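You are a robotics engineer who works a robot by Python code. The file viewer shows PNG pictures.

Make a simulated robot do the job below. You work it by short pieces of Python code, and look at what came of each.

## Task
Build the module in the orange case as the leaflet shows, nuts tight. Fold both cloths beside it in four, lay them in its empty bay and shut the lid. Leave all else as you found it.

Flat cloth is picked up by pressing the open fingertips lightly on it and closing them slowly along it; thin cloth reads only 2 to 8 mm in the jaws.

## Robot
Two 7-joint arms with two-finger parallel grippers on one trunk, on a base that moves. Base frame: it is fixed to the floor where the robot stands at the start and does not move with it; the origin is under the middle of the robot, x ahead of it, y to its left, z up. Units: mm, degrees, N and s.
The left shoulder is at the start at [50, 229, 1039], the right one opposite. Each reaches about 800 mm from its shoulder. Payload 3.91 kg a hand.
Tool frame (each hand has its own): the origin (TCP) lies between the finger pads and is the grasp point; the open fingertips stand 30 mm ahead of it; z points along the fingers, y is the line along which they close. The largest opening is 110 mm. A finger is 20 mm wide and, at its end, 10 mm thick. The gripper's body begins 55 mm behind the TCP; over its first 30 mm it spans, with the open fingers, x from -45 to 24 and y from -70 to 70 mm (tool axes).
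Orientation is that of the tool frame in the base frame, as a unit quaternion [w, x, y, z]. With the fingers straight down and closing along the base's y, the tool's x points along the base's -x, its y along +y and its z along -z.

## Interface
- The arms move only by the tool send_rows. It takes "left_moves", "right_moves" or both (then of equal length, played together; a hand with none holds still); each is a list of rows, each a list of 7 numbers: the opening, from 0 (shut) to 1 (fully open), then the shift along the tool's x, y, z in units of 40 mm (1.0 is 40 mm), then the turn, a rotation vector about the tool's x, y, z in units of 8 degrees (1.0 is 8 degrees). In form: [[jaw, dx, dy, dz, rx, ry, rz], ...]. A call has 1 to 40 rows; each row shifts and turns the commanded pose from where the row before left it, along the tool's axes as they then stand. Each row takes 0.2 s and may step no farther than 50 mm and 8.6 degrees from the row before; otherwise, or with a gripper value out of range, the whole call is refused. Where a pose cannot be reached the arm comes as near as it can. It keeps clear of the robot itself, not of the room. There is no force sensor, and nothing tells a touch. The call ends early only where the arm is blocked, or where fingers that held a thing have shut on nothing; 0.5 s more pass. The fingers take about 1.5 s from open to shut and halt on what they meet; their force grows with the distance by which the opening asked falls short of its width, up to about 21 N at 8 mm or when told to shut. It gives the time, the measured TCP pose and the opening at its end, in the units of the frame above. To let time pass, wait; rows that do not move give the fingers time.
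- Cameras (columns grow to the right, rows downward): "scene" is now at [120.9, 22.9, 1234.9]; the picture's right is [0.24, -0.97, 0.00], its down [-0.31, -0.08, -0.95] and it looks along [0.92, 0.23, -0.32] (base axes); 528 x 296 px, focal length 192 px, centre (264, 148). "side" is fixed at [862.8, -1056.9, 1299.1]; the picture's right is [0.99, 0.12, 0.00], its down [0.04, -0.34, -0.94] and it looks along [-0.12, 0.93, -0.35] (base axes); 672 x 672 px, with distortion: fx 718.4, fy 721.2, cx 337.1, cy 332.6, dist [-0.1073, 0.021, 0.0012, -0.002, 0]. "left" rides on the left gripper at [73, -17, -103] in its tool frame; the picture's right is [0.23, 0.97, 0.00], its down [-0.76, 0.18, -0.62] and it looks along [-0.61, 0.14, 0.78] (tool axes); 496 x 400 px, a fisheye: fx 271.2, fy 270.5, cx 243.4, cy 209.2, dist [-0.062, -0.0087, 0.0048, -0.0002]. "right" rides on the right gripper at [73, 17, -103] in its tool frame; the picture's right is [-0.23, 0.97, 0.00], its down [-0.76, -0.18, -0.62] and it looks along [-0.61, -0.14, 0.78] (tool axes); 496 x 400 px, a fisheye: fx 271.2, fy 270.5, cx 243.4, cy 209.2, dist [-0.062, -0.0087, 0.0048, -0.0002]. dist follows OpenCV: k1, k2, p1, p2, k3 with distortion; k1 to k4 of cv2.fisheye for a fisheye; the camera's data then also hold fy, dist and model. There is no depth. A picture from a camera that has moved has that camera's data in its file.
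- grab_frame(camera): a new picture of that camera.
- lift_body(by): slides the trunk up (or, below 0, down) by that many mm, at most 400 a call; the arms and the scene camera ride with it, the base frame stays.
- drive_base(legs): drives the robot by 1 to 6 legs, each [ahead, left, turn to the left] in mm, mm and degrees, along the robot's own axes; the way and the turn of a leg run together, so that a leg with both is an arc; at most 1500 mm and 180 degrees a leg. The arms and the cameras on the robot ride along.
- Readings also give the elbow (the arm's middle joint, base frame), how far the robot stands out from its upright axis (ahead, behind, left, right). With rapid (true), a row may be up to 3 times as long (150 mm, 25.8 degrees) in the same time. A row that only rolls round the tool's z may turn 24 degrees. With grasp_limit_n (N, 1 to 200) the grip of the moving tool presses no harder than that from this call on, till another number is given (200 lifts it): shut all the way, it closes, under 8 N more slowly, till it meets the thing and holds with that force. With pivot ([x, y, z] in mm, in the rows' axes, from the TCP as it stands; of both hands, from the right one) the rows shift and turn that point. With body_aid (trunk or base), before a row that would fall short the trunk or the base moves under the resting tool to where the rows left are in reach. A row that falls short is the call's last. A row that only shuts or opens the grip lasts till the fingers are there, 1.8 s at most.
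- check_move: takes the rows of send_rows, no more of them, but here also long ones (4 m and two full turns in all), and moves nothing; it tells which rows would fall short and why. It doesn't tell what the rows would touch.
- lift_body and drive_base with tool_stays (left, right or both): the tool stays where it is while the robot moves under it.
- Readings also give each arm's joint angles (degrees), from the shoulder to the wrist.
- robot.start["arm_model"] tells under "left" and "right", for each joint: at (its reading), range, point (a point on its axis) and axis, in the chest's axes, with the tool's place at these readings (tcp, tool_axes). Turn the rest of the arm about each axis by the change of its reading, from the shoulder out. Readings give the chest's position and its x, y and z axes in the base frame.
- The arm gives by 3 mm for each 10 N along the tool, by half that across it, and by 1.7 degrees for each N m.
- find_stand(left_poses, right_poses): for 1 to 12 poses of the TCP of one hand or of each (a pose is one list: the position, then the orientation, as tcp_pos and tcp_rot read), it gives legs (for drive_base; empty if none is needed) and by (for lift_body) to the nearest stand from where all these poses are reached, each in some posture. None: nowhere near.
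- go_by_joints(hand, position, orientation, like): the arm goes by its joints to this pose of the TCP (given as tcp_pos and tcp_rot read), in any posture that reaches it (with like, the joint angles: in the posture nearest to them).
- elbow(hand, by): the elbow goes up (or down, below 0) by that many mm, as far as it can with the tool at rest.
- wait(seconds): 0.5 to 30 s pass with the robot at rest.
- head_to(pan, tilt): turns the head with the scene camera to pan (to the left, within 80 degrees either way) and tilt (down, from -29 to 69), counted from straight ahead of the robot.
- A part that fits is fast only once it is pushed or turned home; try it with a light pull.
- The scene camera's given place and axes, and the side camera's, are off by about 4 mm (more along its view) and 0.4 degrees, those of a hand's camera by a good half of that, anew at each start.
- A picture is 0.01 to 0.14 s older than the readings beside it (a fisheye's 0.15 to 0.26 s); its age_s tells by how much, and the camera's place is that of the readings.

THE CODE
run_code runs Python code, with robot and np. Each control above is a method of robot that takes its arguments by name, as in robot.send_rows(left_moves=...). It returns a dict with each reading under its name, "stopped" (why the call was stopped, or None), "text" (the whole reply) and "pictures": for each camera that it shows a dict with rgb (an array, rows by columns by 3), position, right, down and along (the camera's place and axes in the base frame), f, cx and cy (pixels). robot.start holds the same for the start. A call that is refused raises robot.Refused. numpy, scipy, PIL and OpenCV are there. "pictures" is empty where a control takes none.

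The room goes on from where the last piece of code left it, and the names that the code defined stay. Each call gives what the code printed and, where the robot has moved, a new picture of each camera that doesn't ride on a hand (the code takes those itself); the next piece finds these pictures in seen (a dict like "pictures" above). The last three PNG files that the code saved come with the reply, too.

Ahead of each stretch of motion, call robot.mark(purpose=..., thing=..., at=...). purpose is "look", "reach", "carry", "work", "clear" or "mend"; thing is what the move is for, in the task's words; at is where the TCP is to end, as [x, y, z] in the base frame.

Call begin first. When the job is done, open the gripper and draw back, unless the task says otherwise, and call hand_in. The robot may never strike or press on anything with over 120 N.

Request:
begin()

```text
The code runs in /workdir/runs/start0.
clock: 0.0
left_tcp_pos: [333.0, 247.8, 1198.2]
left_tcp_rot: [0.003, -0.002, 1.0, 0.001]
left_width: 110.0
left_joint angles: [-13.6, 138.1, 53.2, 93.1, -38.2, 109.7, -137.7]
left_elbow: [118.1, 424.0, 1271.0]
right_tcp_pos: [404.0, -92.9, 1097.1]
right_tcp_rot: [-0.004, 0.0, 1.0, -0.002]
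right_width: 110.0
right_joint angles: [134.4, 26.3, -103.1, 91.5, -50.1, 97.6, -116.9]
right_elbow: [258.1, -349.1, 1237.1]
trunk travel left (down, up): [-259.0, 244.0]
robot x, y, heading: [-2.6, 2.5, 0.2]
stands out: [450.0, 300.0, 500.0, 420.0]
chest position: [-0.1, -0.0, 1039.4]
chest axes: [[1.0, 0.0, 0.0], [0.0, 1.0, 0.0], [0.0, 0.0, 1.0]]
head pan, tilt: [14.0, 18.9]
at 0 s; pictures: scene, side
```

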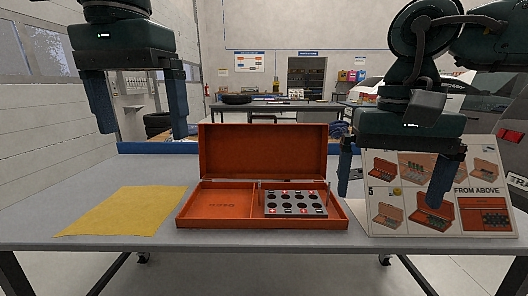

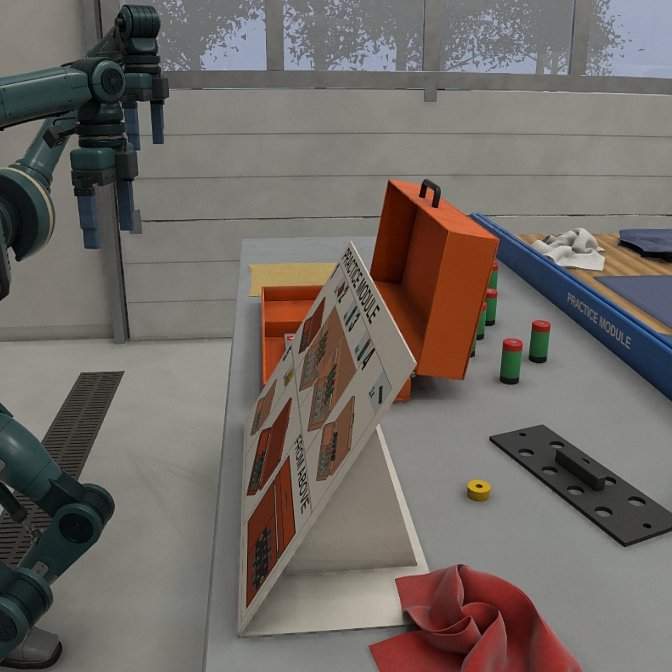

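```python
import numpy as np, cv2, json
from PIL import Image
print(robot.start.keys())
print({k:v for k,v in robot.start.items() if k not in ('pictures','text')})
def save(p,name,scale=2,crop=None):
    im=p['rgb'] if isinstance(p,dict) else p
    if crop: im=im[crop[1]:crop[3],crop[0]:crop[2]]
    im=cv2.resize(im,None,fx=scale,fy=scale,interpolation=cv2.INTER_CUBIC)
    Image.fromarray(im).save(name)
P={}
for c in ['scene','side','left','right']:
    r=robot.grab_frame(camera=c)
    P[c]=r['pictures'][c]
    print(c,{k:v for k,v in P[c].items() if k!='rgb'})
save(P['scene'],'scene.png',3); save(P['left'],'left.png',2); save(P['right'],'right.png',2)
```

```text
dict_keys(['stopped', 'text', 'clock', 'left_tcp_pos', 'left_tcp_rot', 'left_width', 'left_joint angles', 'left_elbow', 'right_tcp_pos', 'right_tcp_rot', 'right_width', 'right_joint angles', 'right_elbow', 'trunk travel left (down, up)', 'robot x, y, heading', 'stands out', 'chest position', 'chest axes', 'head pan, tilt', 'pictures', 'arm_model'])
{'stopped': None, 'clock': 0.0, 'left_tcp_pos': [333.0, 247.8, 1198.2], 'left_tcp_rot': [0.003, -0.002, 1.0, 0.001], 'left_width': 110.0, 'left_joint angles': [-13.6, 138.1, 53.2, 93.1, -38.2, 109.7, -137.7], 'left_elbow': [118.1, 424.0, 1271.0], 'right_tcp_pos': [404.0, -92.9, 1097.1], 'right_tcp_rot': [-0.004, 0.0, 1.0, -0.002], 'right_width': 110.0, 'right_joint angles': [134.4, 26.3, -103.1, 91.5, -50.1, 97.6, -116.9], 'right_elbow': [258.1, -349.1, 1237.1], 'trunk travel left (down, up)': [-259.0, 244.0], 'robot x, y, heading': [-2.6, 2.5, 0.2], 'stands out': [450.0, 300.0, 500.0, 420.0], 'chest position': [-0.1, -0.0, 1039.4], 'chest axes': [[1.0, 0.0, 0.0], [0.0, 1.0, 0.0], [0.0, 0.0, 1.0]], 'head pan, tilt': [14.0, 18.9], 'arm_model': {'left': {'at': [-13.58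, 138.08, 53.23, 93.12, -38.21, 109.68, -137.75], 'range': [[-66.0, 170.0], [-23.0, 147.0], [-147.0, 147.0], [2.0, 144.0], [-164.0, 164.0], [-115.0, 115.0], [-172.0, 172.0]], 'point': [[50.0, 164.6, 0.0], [50.0, 229.0, 0.0], [66.2, 291.1, 67.3], [118.3, 424.2, 231.8], [189.5, 376.3, 279.3], [331.6, 247.4, 348.6], [332.0, 247.6, 293.6]], 'axis': [[0.0, -1.0, 0.0], [0.9721, 0.0, -0.2347], [-0.1747, -0.6681, -0.7233], [0.6848, 0.4454, -0.5768], [-0.697, 0.6315, -0.3398], [0.6698, 0.7426, 0.0063], [-0.0066, -0.0024, 1.0]], 'slides': [False, False, False, False, False, False, False], 'tcp': [332.9, 247.9, 158.6], 'tool_axes': [[-1.0, -0.0036, -0.0066], [-0.0036, 1.0, 0.0024], [0.0066, 0.0024, -1.0]]}, 'right': {'at': [134.45, 26.33, -103.09, 91.45, -50.09, 97.56, -116.92], 'range': [[-66.0, 170.0], [-23.0, 147.0], [-147.0, 147.0], [2.0, 144.0], [-164.0, 164.0], [-115.0, 115.0], [-172.0, 172.0]], 'point': [[50.0, -164.6, 0.0], [50.0, -229.0, 0.0], [109.5, -270.2, 58.4], [257.7, -349.0, 197.4], [314.0, -272.6, 222.0], [405.9, -92.2, 247.5], [405.4, -92.4, 192.5]], 'axis': [[0.0, -1.0, 0.0], [0.7003, 0.0, -0.7139], [0.6398, -0.4435, 0.6277], [-0.6104, 0.203, 0.7657], [0.4506, 0.884, 0.1248], [-0.8913, 0.4533, 0.0073], [-0.0095, -0.0027, -1.0]], 'slides': [False, False, False, False, False, False, False], 'tcp': [404.1, -92.8, 57.5], 'tool_axes': [[-1.0, 0.0006, 0.0095], [0.0006, 1.0, -0.0027], [-0.0095, -0.0027, -1.0]]}}}
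scene {'position': array([ 120.9,   22.9, 1234.9]), 'right': array([ 0.2427, -0.9701,  0.    ]), 'down': array([-0.3137, -0.0785, -0.9463]), 'along': array([ 0.918 ,  0.2297, -0.3234]), 'f': 192.3, 'cx': 264.0, 'cy': 148.0, 'age_s': 0.045}
side {'position': array([  862.8, -1056.9,  1299.1]), 'right': array([0.9924, 0.1232, 0.    ]), 'down': array([ 0.0427, -0.344 , -0.938 ]), 'along': array([-0.1155,  0.9309, -0.3466]), 'f': 718.4, 'cx': 337.1, 'cy': 332.6, 'fy': 721.2, 'dist': array([-0.1073,  0.021 ,  0.0012, -0.002 ,  0.    ]), 'model': 'radial', 'age_s': 0.051}
left {'position': array([ 259.3,  230.7, 1300.5]), 'right': array([-2.312e-01,  9.729e-01, -4.000e-04]), 'down': array([0.7554, 0.1798, 0.6301]), 'along': array([ 0.6131,  0.1453, -0.7766]), 'f': 271.2, 'cx': 243.4, 'cy': 209.2, 'fy': 270.5, 'dist': array([-0.062 , -0.0087,  0.0048, -0.0002]), 'model': 'fisheye', 'age_s': 0.178}
right {'position': array([ 330.6,  -74.8, 1201.5]), 'right': array([ 0.2274,  0.9738, -0.0052]), 'down': array([ 0.7662, -0.1756,  0.6182]), 'along': array([ 0.601 , -0.1446, -0.786 ]), 'f': 271.2, 'cx': 243.4, 'cy': 209.2, 'fy': 270.5, 'dist': array([-0.062 , -0.0087,  0.0048, -0.0002]), 'model': 'fisheye', 'age_s': 0.206}
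at 0 s; pictures: scene.png, left.png, right.png
```

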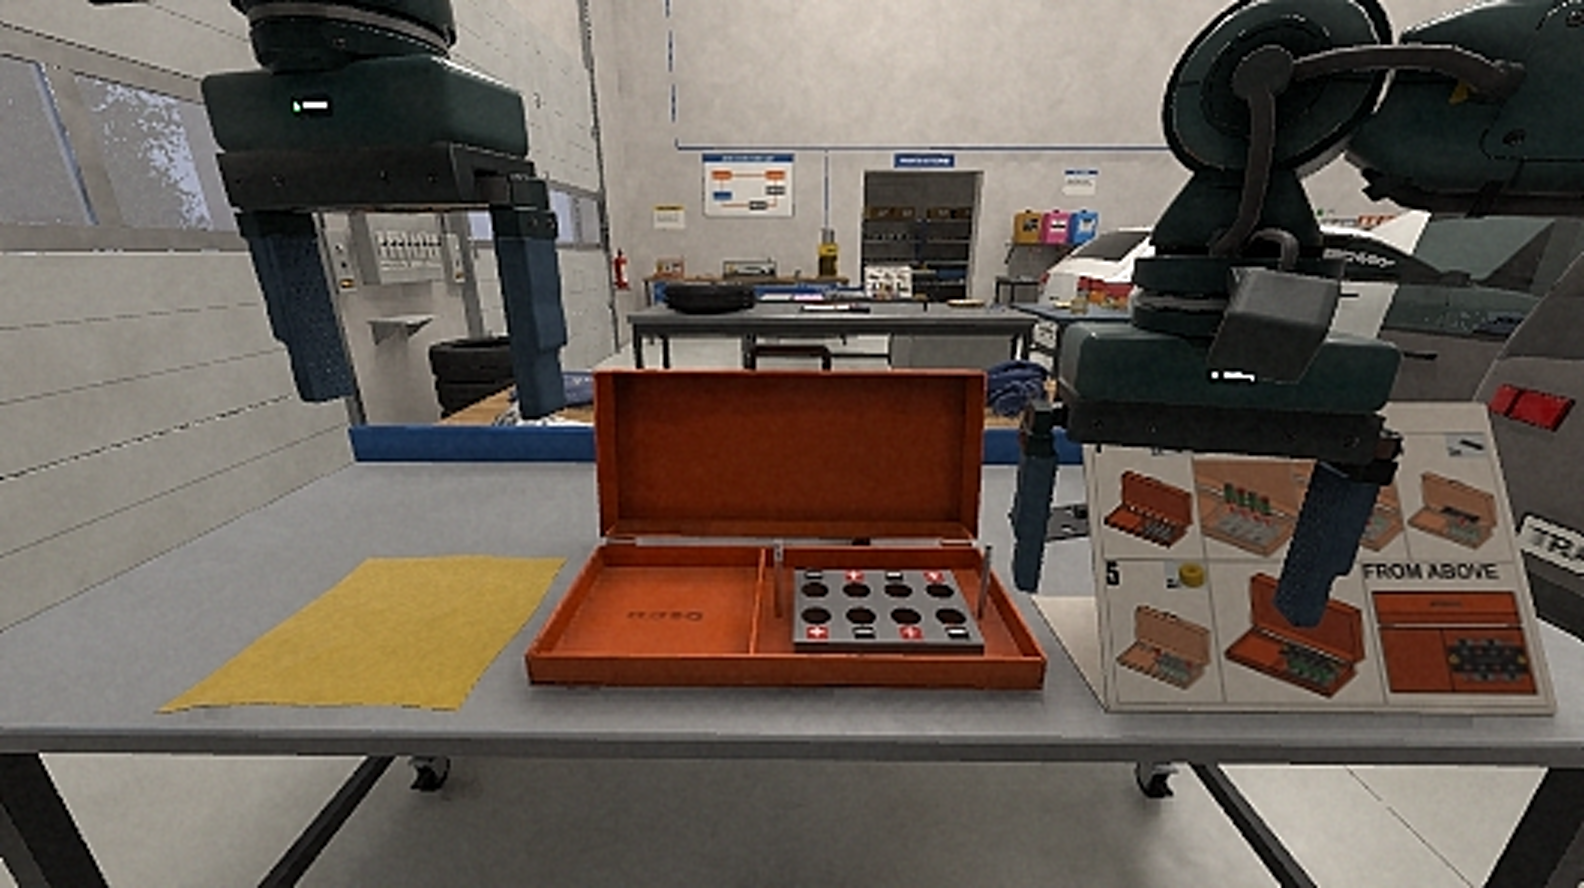

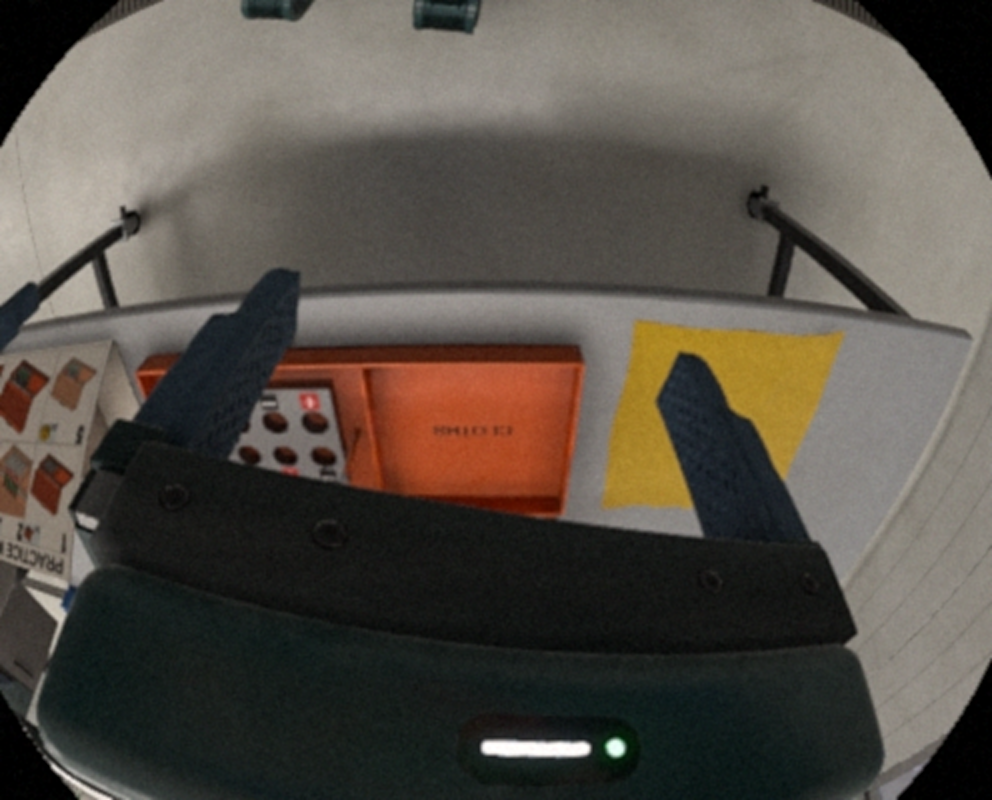

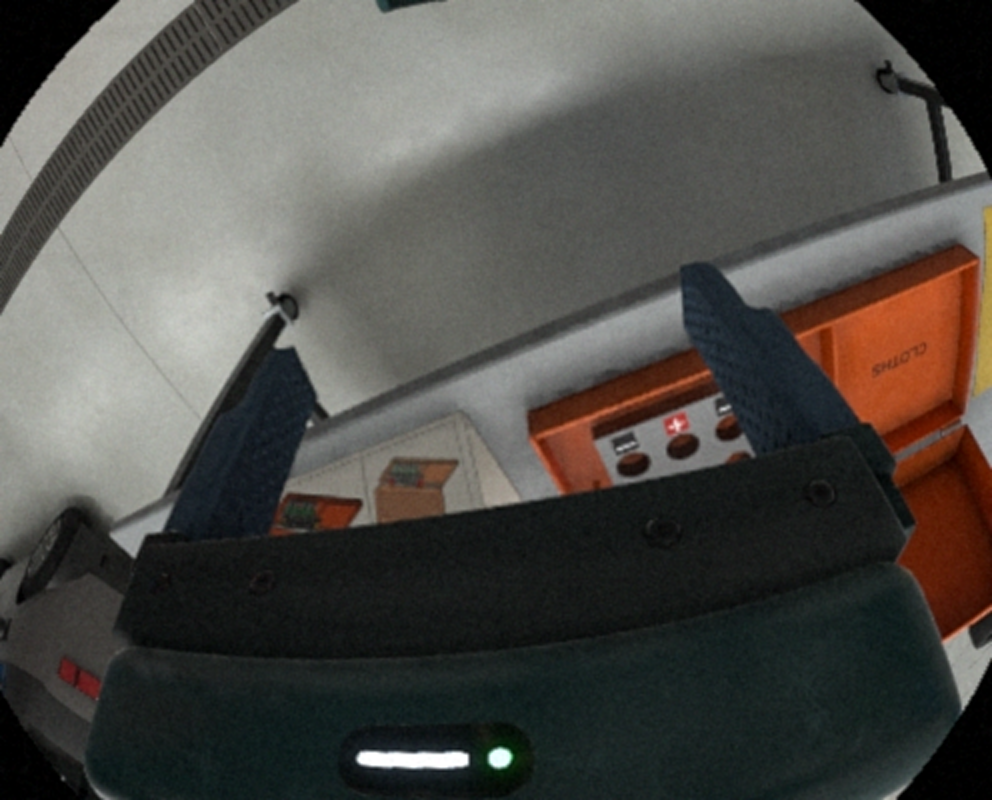

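```python
save(P['side'],'side.png',2)
save(P['side'],'side_c.png',4,crop=(220,160,672,560))
save(P['scene'],'scene_c.png',8,crop=(350,120,528,245))
```

```text
at 0 s; pictures: side.png, side_c.png, scene_c.png
```

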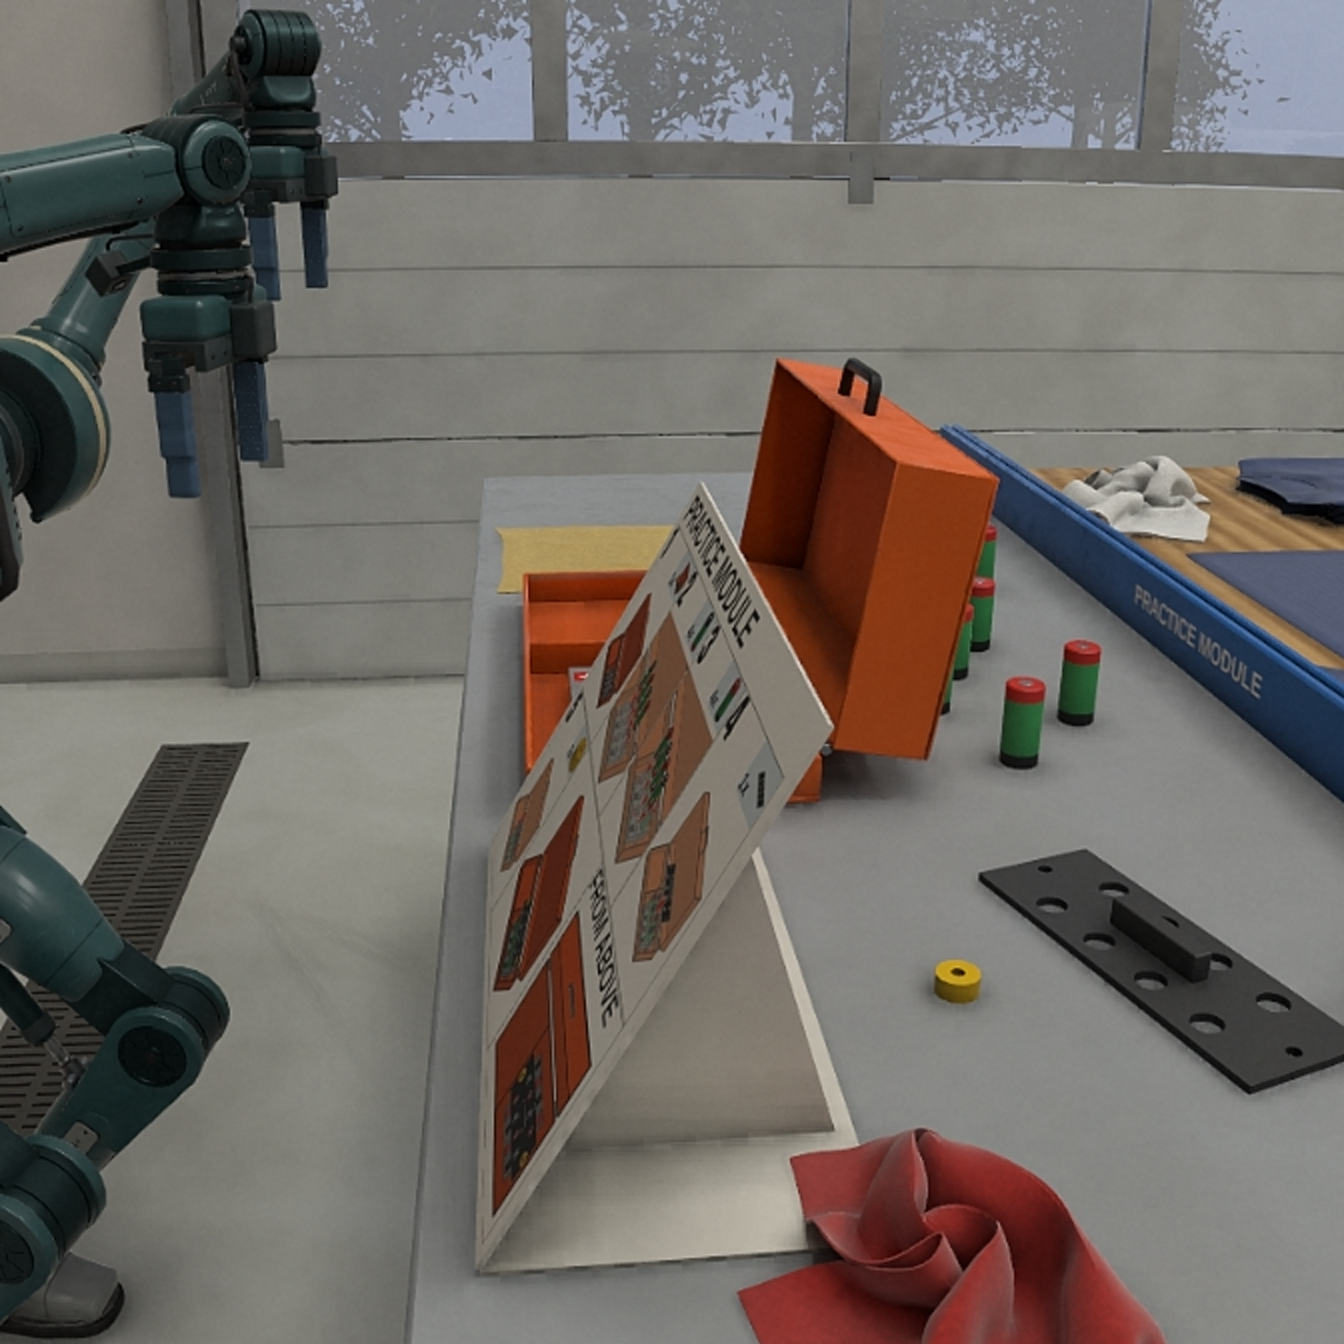

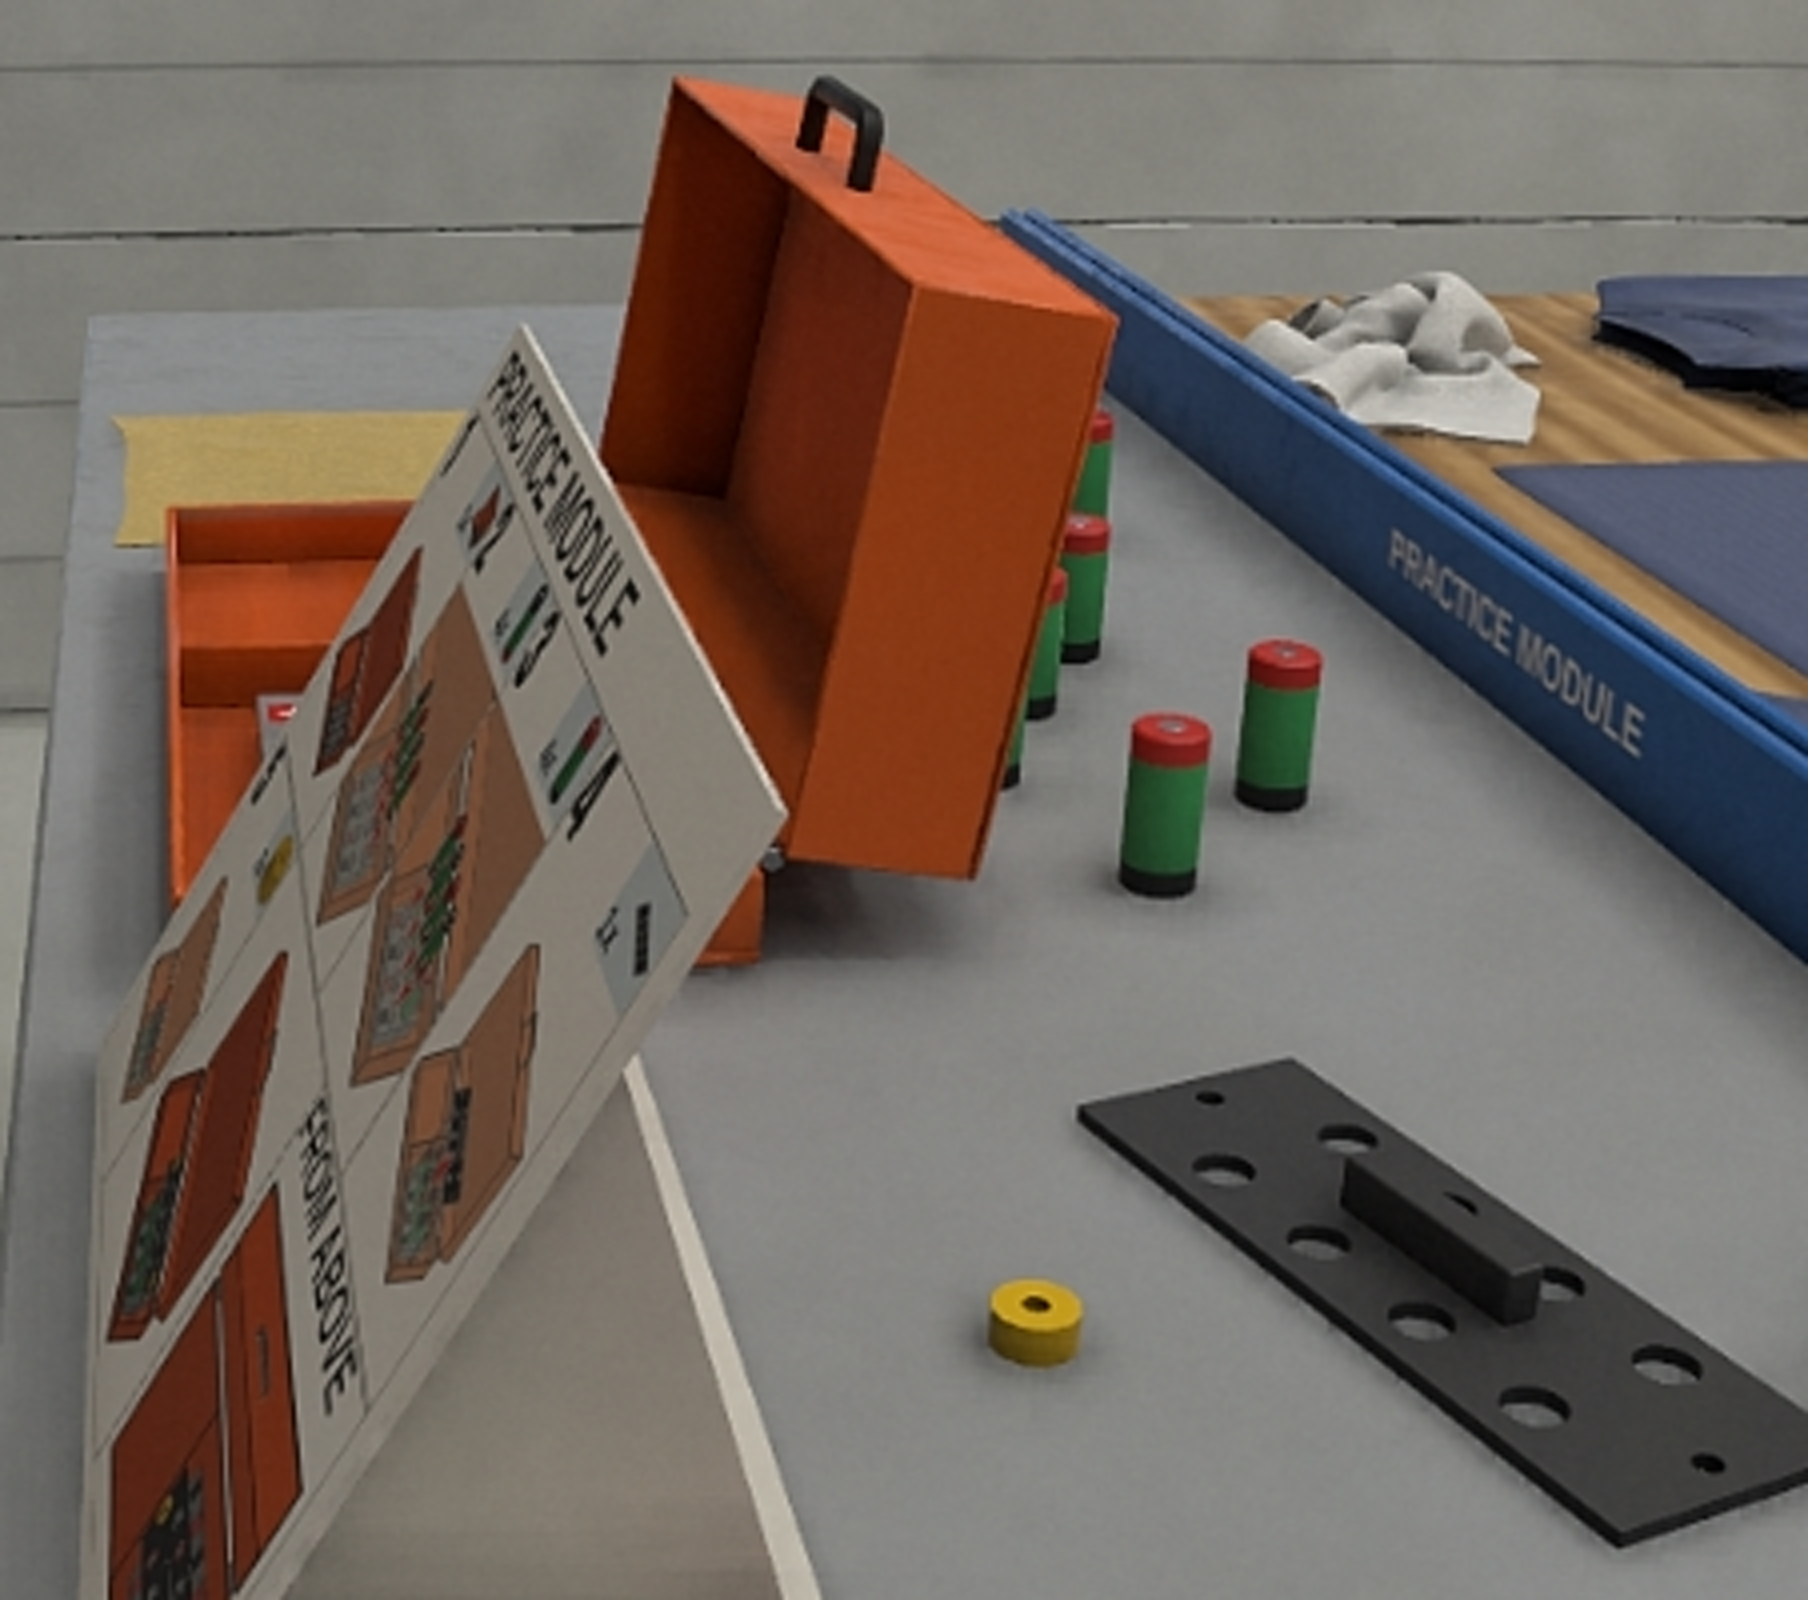

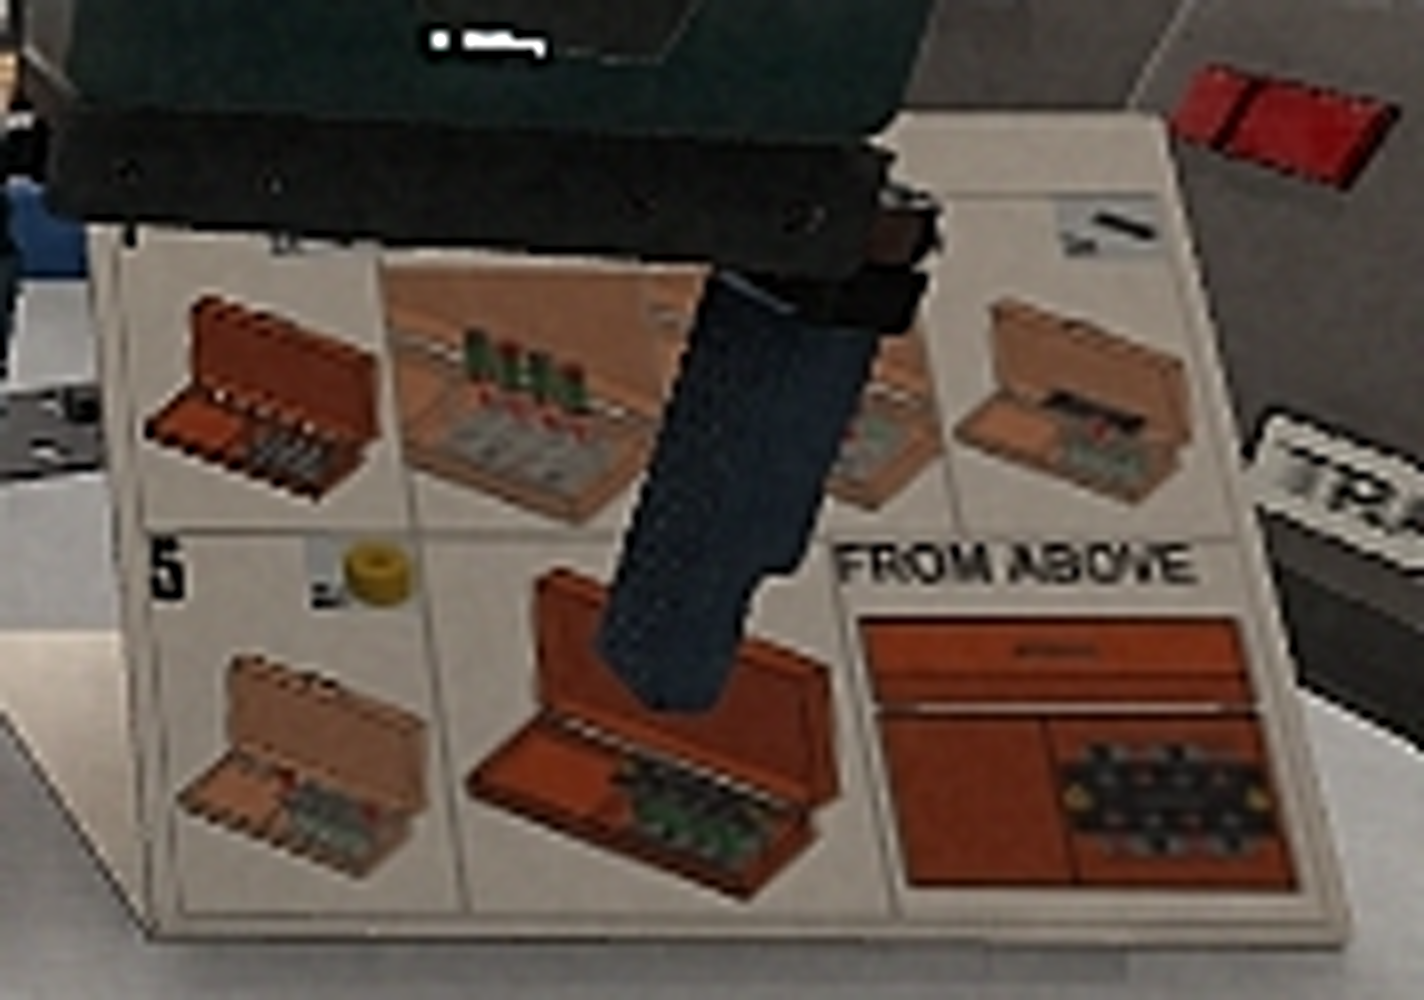

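```python
from scipy.spatial.transform import Rotation as Rot
def camR(p): return np.array([p['right'],p['down'],p['along']]).T  # cam->base
def Kmat(p): return np.array([[p['f'],0,p['cx']],[0,p.get('fy',p['f']),p['cy']],[0,0,1.]])
def ray(p,u,v):
    uv=np.array([[[u,v]]],float)
    m=p.get('model')
    if m=='fisheye':
        K=Kmat(p); x=(u-p['cx'])/p['f']; y=(v-p['cy'])/p['fy']; td=np.hypot(x,y); k=p['dist']
        t=td
        for _ in range(30):
            fv=t*(1+k[0]*t**2+k[1]*t**4+k[2]*t**6+k[3]*t**8)-td
            d=1+3*k[0]*t**2+5*k[1]*t**4+7*k[2]*t**6+9*k[3]*t**8
            t-=fv/d
        s=np.sin(t)/td if td>1e-9 else 1
        d=np.array([x*s,y*s,np.cos(t)])
    elif m=='radial':
        n=cv2.undistortPointsIter(uv,Kmat(p),np.array(p['dist']),None,None,(3,100,1e-9))[0,0]
        d=np.array([n[0],n[1],1.])
    else:
        d=np.array([(u-p['cx'])/p['f'],(v-p['cy'])/p['f'],1.])
    d=camR(p)@d
    return np.array(p['position'],float),d/np.linalg.norm(d)
def proj(p,X):
    X=np.atleast_2d(np.array(X,float)); c=(X-p['position'])@np.linalg.inv(camR(p)).T
    m=p.get('model')
    if m=='fisheye':
        r=np.hypot(c[:,0],c[:,1]); t=np.arctan2(r,c[:,2]); k=p['dist']
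        td=t*(1+k[0]*t**2+k[1]*t**4+k[2]*t**6+k[3]*t**8); s=td/np.maximum(r,1e-9)
        o=np.c_[c[:,0]*s*p['f']+p['cx'],c[:,1]*s*p['fy']+p['cy']]
    elif m=='radial':
        x=c[:,0]/c[:,2]; y=c[:,1]/c[:,2]; k1,k2,p1,p2,k3=p['dist']; r2=x*x+y*y; g=1+k1*r2+k2*r2**2+k3*r2**3
        xd=x*g+2*p1*x*y+p2*(r2+2*x*x); yd=y*g+p1*(r2+2*y*y)+2*p2*x*y
        o=np.c_[xd*p['f']+p['cx'],yd*p['fy']+p['cy']]
    else:
        o=np.c_[c[:,0]/c[:,2]*p['f']+p['cx'],c[:,1]/c[:,2]*p['f']+p['cy']]
    return o[0] if len(o)==1 else o
def onz(p,u,v,z):
    o,d=ray(p,u,v); return o+d*(z-o[2])/d[2]
def tri(obs):
    A=np.zeros((3,3)); b=np.zeros(3); rs=[ray(*o) for o in obs]
    for o,d in rs:
        M=np.eye(3)-np.outer(d,d); A+=M; b+=M@o
    X=np.linalg.solve(A,b)
    return X,[round(float(np.linalg.norm(np.cross(X-o,d))),1) for o,d in rs]
np.set_printoptions(precision=1,suppress=True)
def S(u,v,s=3): return ((u+.5)/s-.5,(v+.5)/s-.5)
sc,sd,L,R=P['scene'],P['side'],P['left'],P['right']
print('cloth near-left',tri([(sc,*S(160,711)),(sd,*S(497,528,2)),(L,*S(844,333,2))]))
print('cloth near-right',tri([(sc,*S(460,710)),(sd,*S(497,593,2)),(L,*S(636,320,2))]))
print('cloth far-right',tri([(sc,*S(567,558)),(L,*S(603,507,2))]))
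print('case near-left top',tri([(sc,*S(527,657)),(sd,*S(523,574,2)),(L,*S(585,362,2)),(R,*S(980,258,2))]))
print('case near-right top',tri([(sc,*S(1047,660)),(L,*S(138,368,2)),(R,*S(529,432,2))]))
print('lid top-left',tri([(sc,*S(596,372)),(sd,*S(778,359,2))]))
print('lid top-right',tri([(sc,*S(986,372)),(sd,*S(897,463,2))]))
print('leaflet bottom-right',tri([(sc,*S(1556,714)),(sd,*S(477,1272,2))]))
print('leaflet top-right',tri([(sc,*S(1486,403)),(sd,*S(833,727,2))]))
```

```text
cloth near-left (array([406.1, 721. , 814.7]), [4.1, 3.5, 2.8])
cloth near-right (array([475.1, 441.6, 816.3]), [3.3, 2.4, 1.4])
cloth far-right (array([754.4, 513.6, 814.6]), [3.4, 3.4])
case near-left top (array([514.9, 392.5, 853.4]), [1.0, 4.7, 3.6, 7.0])
case near-right top (array([ 627.4, -105.7,  853.5]), [3.8, 4.0, 7.7])
lid top-left (array([ 784. ,  455.7, 1081. ]), [0.4, 0.4])
lid top-right (array([ 896.5,  -40.7, 1082.1]), [0.7, 0.7])
leaflet bottom-right (array([ 712.2, -567.1,  821. ]), [0.2, 0.2])
leaflet top-right (array([ 860.5, -535.1, 1082.2]), [0.0, 0.0])
at 0 s; pictures: none, as the robot has not moved
```

```python
ZT=816
def C4(u,v): return (220+(u+.5)/4-.5,160+(v+.5)/4-.5)
th=np.arctan2(112.5,498.2); print(np.degrees(th))
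ea=np.array([np.cos(th),np.sin(th),0]); eb=np.array([-np.sin(th),np.cos(th),0])
def T(X): X=np.array(X); return np.array([X@ea,X@eb,X[2]])
for n,(u,v) in dict(cell1=(1158,880),cell2=(1272,797),cell3=(1070,650),cell4=(1025,705),cell5=(985,775),nut=(1035,1342),pl1=(1078,1115),pl2=(1291,1068),pl3=(1620,1545),caseBR=(760,962),board1=(1110,395),board2=(1805,965),tableFL=(90,318)).items():
    X=onz(sd,*C4(u,v),ZT); print(n,X,T(X))
for n,(u,v) in dict(red1=(737,1290),red2=(790,1157),red3=(925,1140),red4=(1160,1340),edge1=(410,1340),edge2=(484,480),standBR=(858,1143)).items():
    X=onz(sd,*S(u,v,2),ZT); print(n,X,T(X))
for X in [[514.9,392.5,853.4],[627.4,-105.7,853.5],[784,455.7,1081],[896.5,-40.7,1082],[712.2,-567.1,821],[860.5,-535.1,1082.2],[406,721,815],[475,441.6,816],[754,513.6,815]]: print(T(X))
print(robot.start['text'])
```

```text
12.72470867235234
cell1 [1012.9   53.4  816. ] [ 999.8 -171.   816. ]
cell2 [1073.2  151.5  816. ] [1080.2  -88.6  816. ]
cell3 [996.9 339.1 816. ] [1047.1  111.2  816. ]
cell4 [969.4 255.7 816. ] [1001.9   35.9  816. ]
cell5 [946.1 162.4 816. ] [958.6 -50.  816. ]
nut [ 941.7 -300.2  816. ] [ 852.5 -500.3  816. ]
pl1 [ 964.9 -154.4  816. ] [ 907.2 -363.1  816. ]
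pl2 [1044.8 -110.4  816. ] [ 994.9 -337.8  816. ]
pl3 [1097.2 -385.9  816. ] [ 985.3 -618.1  816. ]
caseBR [850.5 -44.1 816. ] [ 819.9 -230.4  816. ]
board1 [1062.3  870.2  816. ] [1227.9  614.8  816. ]
board2 [1263.1   -0.8  816. ] [1231.9 -279.   816. ]
tableFL [ 319.3 1006.9  816. ] [533.2 911.8 816. ]
red1 [ 829.5 -558.4  816. ] [ 686.2 -727.4  816. ]
red2 [ 848.5 -464.   816. ] [ 725.4 -639.5  816. ]
red3 [ 917.4 -443.1  816. ] [ 797.3 -634.3  816. ]
red4 [1015.8 -569.9  816. ] [ 865.3 -779.6  816. ]
edge1 [ 691.6 -606.1  816. ] [ 541.2 -743.6  816. ]
edge2 [320.2 998.6 816. ] [532.3 903.5 816. ]
standBR [ 882.8 -449.1  816. ] [ 762.2 -632.6  816. ]
[588.7 269.4 853.4]
[ 588.7 -241.3  853.5]
[ 865.1  271.8 1081. ]
[ 865.5 -237.2 1082. ]
[ 569.8 -710.   821. ]
[ 721.5 -711.5 1082.2]
[554.8 613.9 815. ]
[560.6 326.1 816. ]
[848.6 334.9 815. ]
clock: 0.0
left_tcp_pos: [333.0, 247.8, 1198.2]
left_tcp_rot: [0.003, -0.002, 1.0, 0.001]
left_width: 110.0
left_joint angles: [-13.6, 138.1, 53.2, 93.1, -38.2, 109.7, -137.7]
left_elbow: [118.1, 424.0, 1271.0]
right_tcp_pos: [404.0, -92.9, 1097.1]
right_tcp_rot: [-0.004, 0.0, 1.0, -0.002]
right_width: 110.0
right_joint angles: [134.4, 26.3, -103.1, 91.5, -50.1, 97.6, -116.9]
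right_elbow: [258.1, -349.1, 1237.1]
trunk travel left (down, up): [-259.0, 244.0]
robot x, y, heading: [-2.6, 2.5, 0.2]
stands out: [450.0, 300.0, 500.0, 420.0]
chest position: [-0.1, -0.0, 1039.4]
chest axes: [[1.0, 0.0, 0.0], [0.0, 1.0, 0.0], [0.0, 0.0, 1.0]]
head pan, tilt: [14.0, 18.9]
at 0 s; pictures: none, as the robot has not moved
```

```python
def B(t): t=np.array(t,float); return t[0]*ea+t[1]*eb+np.array([0,0,t[2]])
def rect(p,O,U,V,w,h,s):
    uu,vv=np.meshgrid(np.arange(int(w*s))/s,np.arange(int(h*s))/s)
    X=O+uu.reshape(-1,1)*U+vv.reshape(-1,1)*V
    q=proj(p,X).astype(np.float32)
    return cv2.remap(p['rgb'],q[:,0].reshape(uu.shape),q[:,1].reshape(uu.shape),cv2.INTER_CUBIC)
TR=B([721.5,-711.5,1082.2]); BR=B([569.8,-710,821]); V=(BR-TR); h=np.linalg.norm(V); V/=h
ims=[robot.grab_frame(camera='side')['pictures']['side']['rgb'].astype(float) for i in range(6)]
sd2=dict(sd); sd2['rgb']=np.mean(ims,0).astype(np.uint8)
Image.fromarray(rect(sd2,TR+eb*460-V*10,-eb,V,480,h+20,3.5)).save('a.png')
def quat(Rm):
    q=Rot.from_matrix(Rm).as_quat(); return [q[3],q[0],q[1],q[2]]
def mat(q): return Rot.from_quat([q[1],q[2],q[3],q[0]]).as_matrix()
RT=np.array([ea,eb,[0,0,1]]).T
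def ori(tilt=0,yaw=0,roll=0):
    # table frame: fingers down, tilted forward by tilt, heading yaw (left +), roll about tool z
    D=np.diag([-1.,1,-1])
    return RT@Rot.from_euler('z',yaw,degrees=True).as_matrix()@Rot.from_euler('y',-tilt,degrees=True).as_matrix()@D@Rot.from_euler('z',roll,degrees=True).as_matrix()
for t in [0,45]:
    try:
        r=robot.find_stand(right_poses=[list(B([1080,-88,866]))+quat(ori(t))]); print(r['text'] if 'text' in r else r)
    except Exception as e: print(e)
```

```text
legs: [[375.0, 0.0, 0.0], [0.0, 0.0, 90.0]]
by: -100.0
legs: [[375.0, 150.0, 0.0], [0.0, 0.0, 15.0]]
by: 0.0
at 0 s; pictures: scene, side, a.png
```

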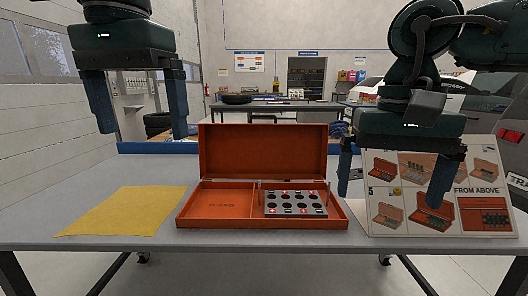

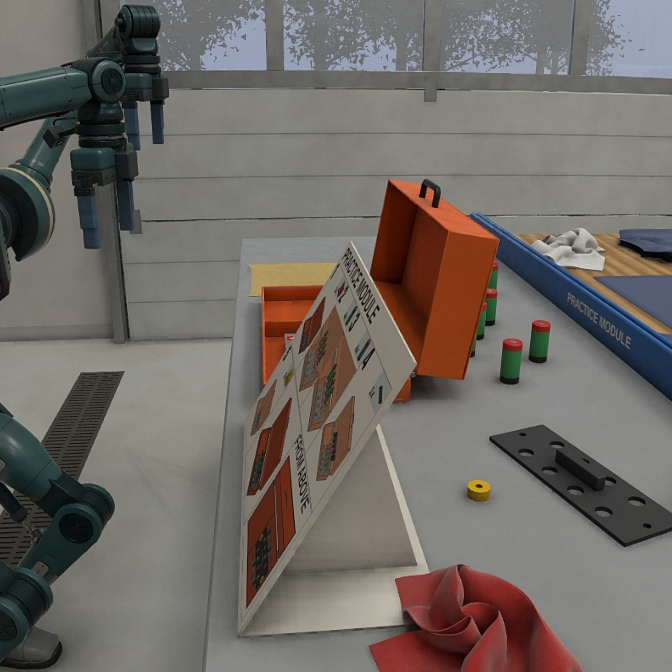

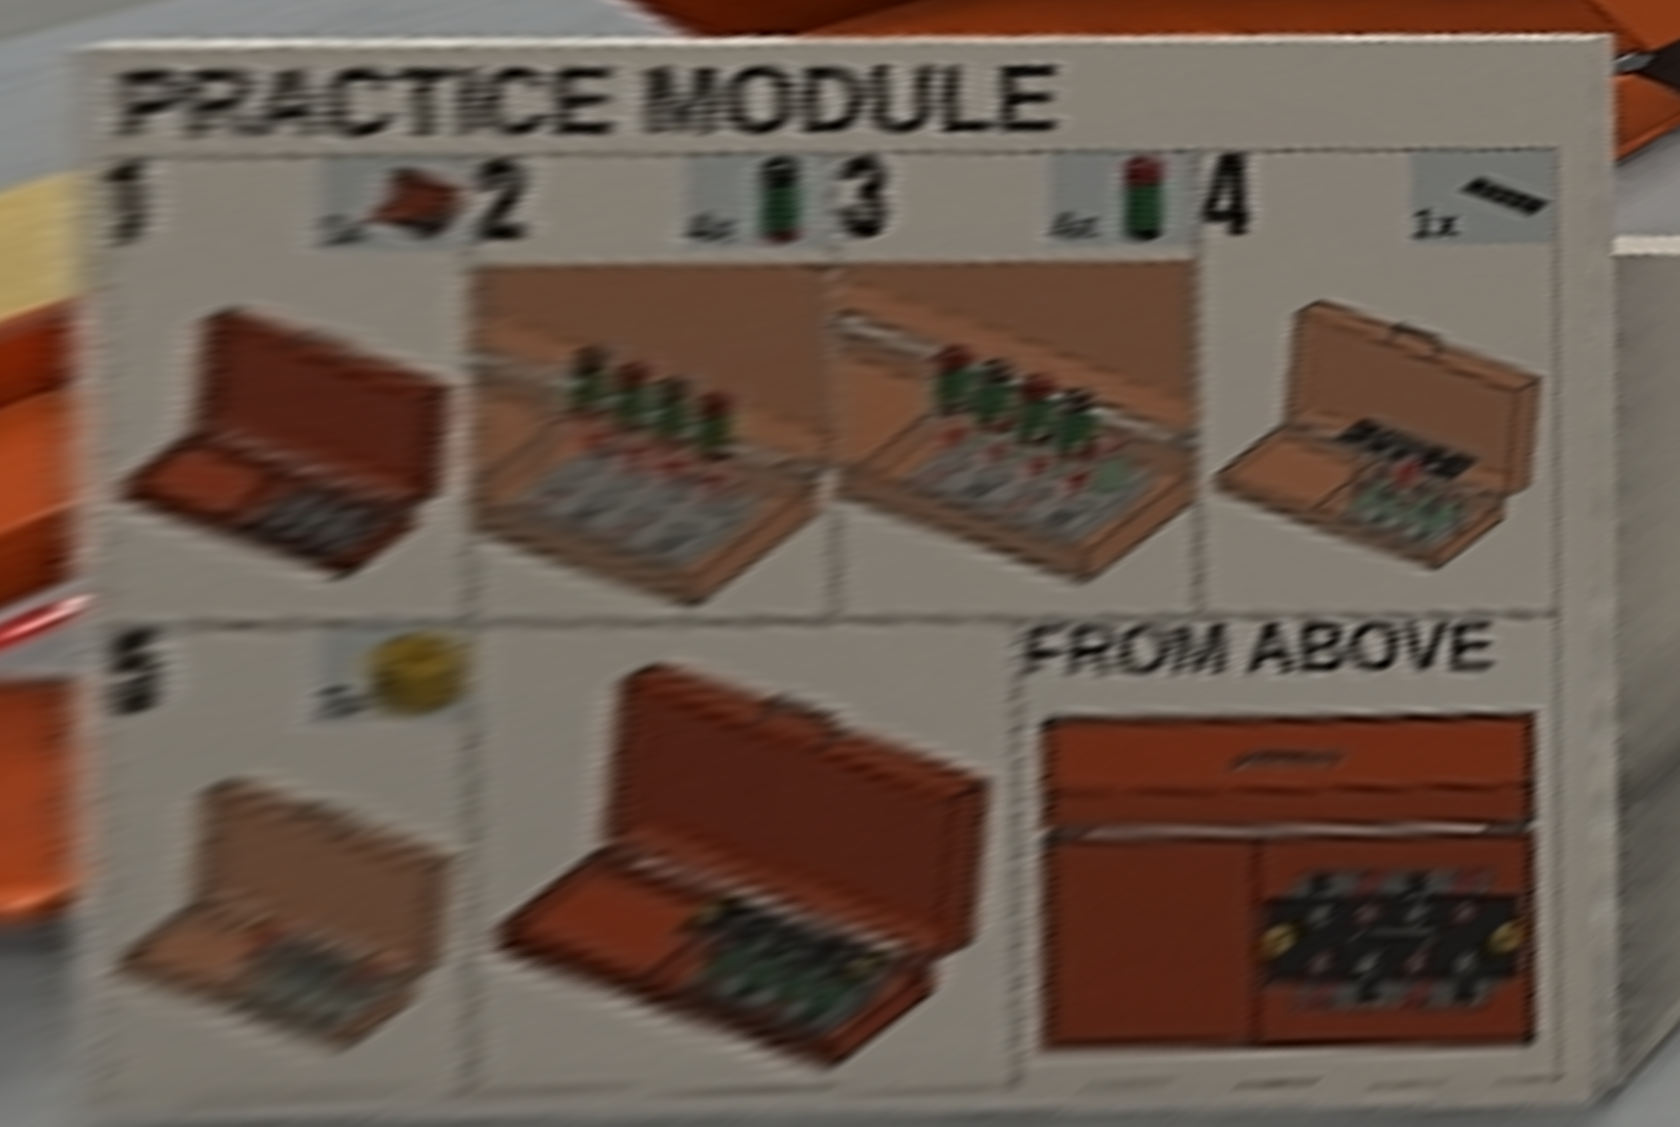

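```python
for a in [1100,1150,1200,1300,1500]:
    try:
        r=robot.find_stand(right_poses=[list(B([a,-88,866]))+quat(ori(45))]); print(a,r['text'].replace('\n',' '))
    except Exception as e: print(a,e)
AM=robot.start['arm_model']
def fk(h,q,allp=False):
    m=AM[h]; Rm=np.eye(3); t=np.zeros(3); pts=[]; axs=[]
    for i in range(7):
        p=np.array(m['point'][i]); ax=np.array(m['axis'][i]); ax=ax/np.linalg.norm(ax)
        pts.append(Rm@p+t); axs.append(Rm@ax)
        Ri=Rot.from_rotvec(ax*np.radians(q[i]-m['at'][i])).as_matrix()
        t=t+Rm@(p-Ri@p); Rm=Rm@Ri
    P_=Rm@np.array(m['tcp'])+t; A=Rm@np.array(m['tool_axes']).T
    return (P_,A,np.array(pts),np.array(axs)) if allp else (P_,A)
for h in ['left','right']:
    p,A,pts,axs=fk(h,[0,0,0,0,0,0,0],True); print(h,p,A,pts,axs,sep='\n')
r=robot.check_move(right_moves=[[1,0,0,0,0,0,0]]); print(r['text'])
```

```text
1100 legs: [[300.0, 0.0, 0.0], [0.0, 0.0, 60.0]] by: 0.0
1150 legs: [[300.0, 150.0, 0.0], [0.0, 0.0, 60.0]] by: -100.0
1200 legs: [[375.0, 0.0, 0.0], [0.0, 0.0, 90.0]] by: -100.0
1300 legs: [[375.0, 0.0, 0.0], [0.0, 0.0, 90.0]] by: -100.0
1500 legs: None by: None
left
[  50.  229. -800.]
[[-1. -0.  0.]
 [-0.  1.  0.]
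 [-0.  0. -1.]]
[[  50.   164.6    0. ]
 [  50.   229.     0. ]
 [  50.   229.   -93. ]
 [  70.   229.  -310. ]
 [  50.   228.9 -406. ]
 [  50.   229.1 -610. ]
 [  50.   229.  -665. ]]
[[ 0. -1.  0.]
 [ 1.  0.  0.]
 [-0. -0.  1.]
 [-0. -1. -0.]
 [-0.  0.  1.]
 [-0. -1. -0.]
 [-0. -0.  1.]]
right
[  50.  -228.8 -800.1]
[[-1.  0.  0.]
 [ 0.  1.  0.]
 [-0.  0. -1.]]
[[  50.  -164.6    0. ]
 [  50.  -229.     0. ]
 [  50.  -228.9  -93. ]
 [  70.  -228.9 -310. ]
 [  50.  -228.9 -406. ]
 [  50.  -228.9 -610. ]
 [  50.1 -228.8 -665. ]]
[[ 0. -1.  0.]
 [-1.  0.  0.]
 [ 0.  0. -1.]
 [ 0. -1. -0.]
 [ 0.  0. -1.]
 [-0. -1. -0.]
 [ 0.  0. -1.]]
every row is in reach
at 0 s; pictures: scene, side
```

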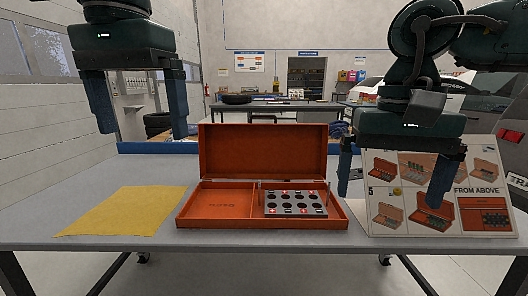

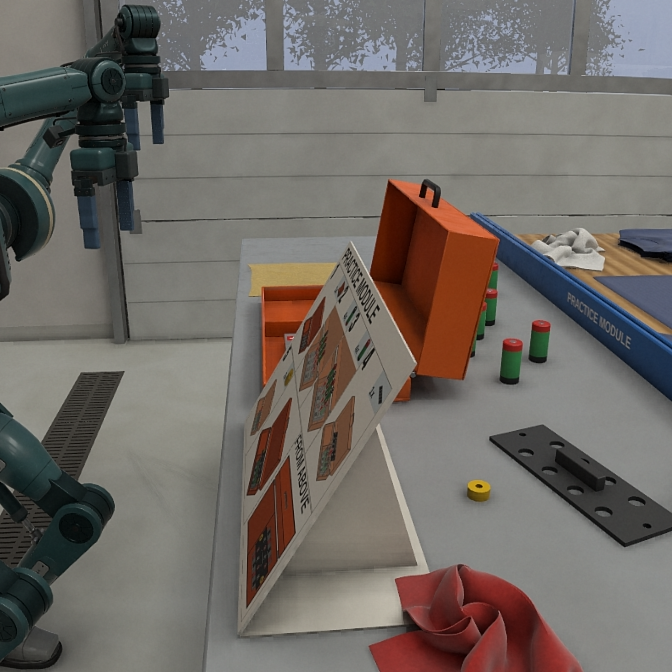

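```python
def fs(h,poses):
    r=robot.find_stand(**{h+'_poses':poses}); return r
for t in [[-1500,0,866],[0,1500,866],[0,-1600,866],[1350,-88,866],[1400,-88,866],[1400,200,866],[1300,300,866],[1250,500,1100],[1400,0,1200]]:
    for h in ['left','right']:
        r=fs(h,[list(B(t))+quat(ori(45))])
        s=r['text'].replace('\n',' ')
        if r.get('legs'):
            l=r['legs'][0]; s+=' -> '+str(T([l[0],l[1],0]))
        print(t,h,s)
save(sd2,'a.png',3,crop=(0,0,280,672))
```

```text
[-1500, 0, 866] left legs: None by: None
[-1500, 0, 866] right legs: None by: None
[0, 1500, 866] left legs: [[-375.0, 750.0, 0.0]] by: 0.0 -> [-200.6  814.2    0. ]
[0, 1500, 866] right legs: [[-225.0, 1200.0, 0.0], [0.0, 0.0, -30.0]] by: 0.0 -> [  44.8 1220.1    0. ]
[0, -1600, 866] left legs: [[0.0, -1200.0, 0.0], [0.0, 0.0, -60.0]] by: 0.0 -> [ -264.3 -1170.5     0. ]
[0, -1600, 866] right legs: [[75.0, -900.0, 0.0]] by: 0.0 -> [-125.1 -894.4    0. ]
[1350, -88, 866] left legs: None by: None
[1350, -88, 866] right legs: None by: None
[1400, -88, 866] left legs: None by: None
[1400, -88, 866] right legs: None by: None
[1400, 200, 866] left legs: None by: None
[1400, 200, 866] right legs: None by: None
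[1300, 300, 866] left legs: [[300.0, 300.0, 0.0], [0.0, 0.0, -60.0]] by: -100.0 -> [358.7 226.6   0. ]
[1300, 300, 866] right legs: [[300.0, 300.0, 0.0], [0.0, 0.0, 90.0]] by: -100.0 -> [358.7 226.6   0. ]
[1250, 500, 1100] left legs: [[225.0, 450.0, 0.0], [0.0, 0.0, -60.0]] by: 200.0 -> [318.6 389.4   0. ]
[1250, 500, 1100] right legs: [[225.0, 450.0, 0.0], [0.0, 0.0, 90.0]] by: 200.0 -> [318.6 389.4   0. ]
[1400, 0, 1200] left legs: None by: None
[1400, 0, 1200] right legs: None by: None
at 0 s; pictures: scene, side
```

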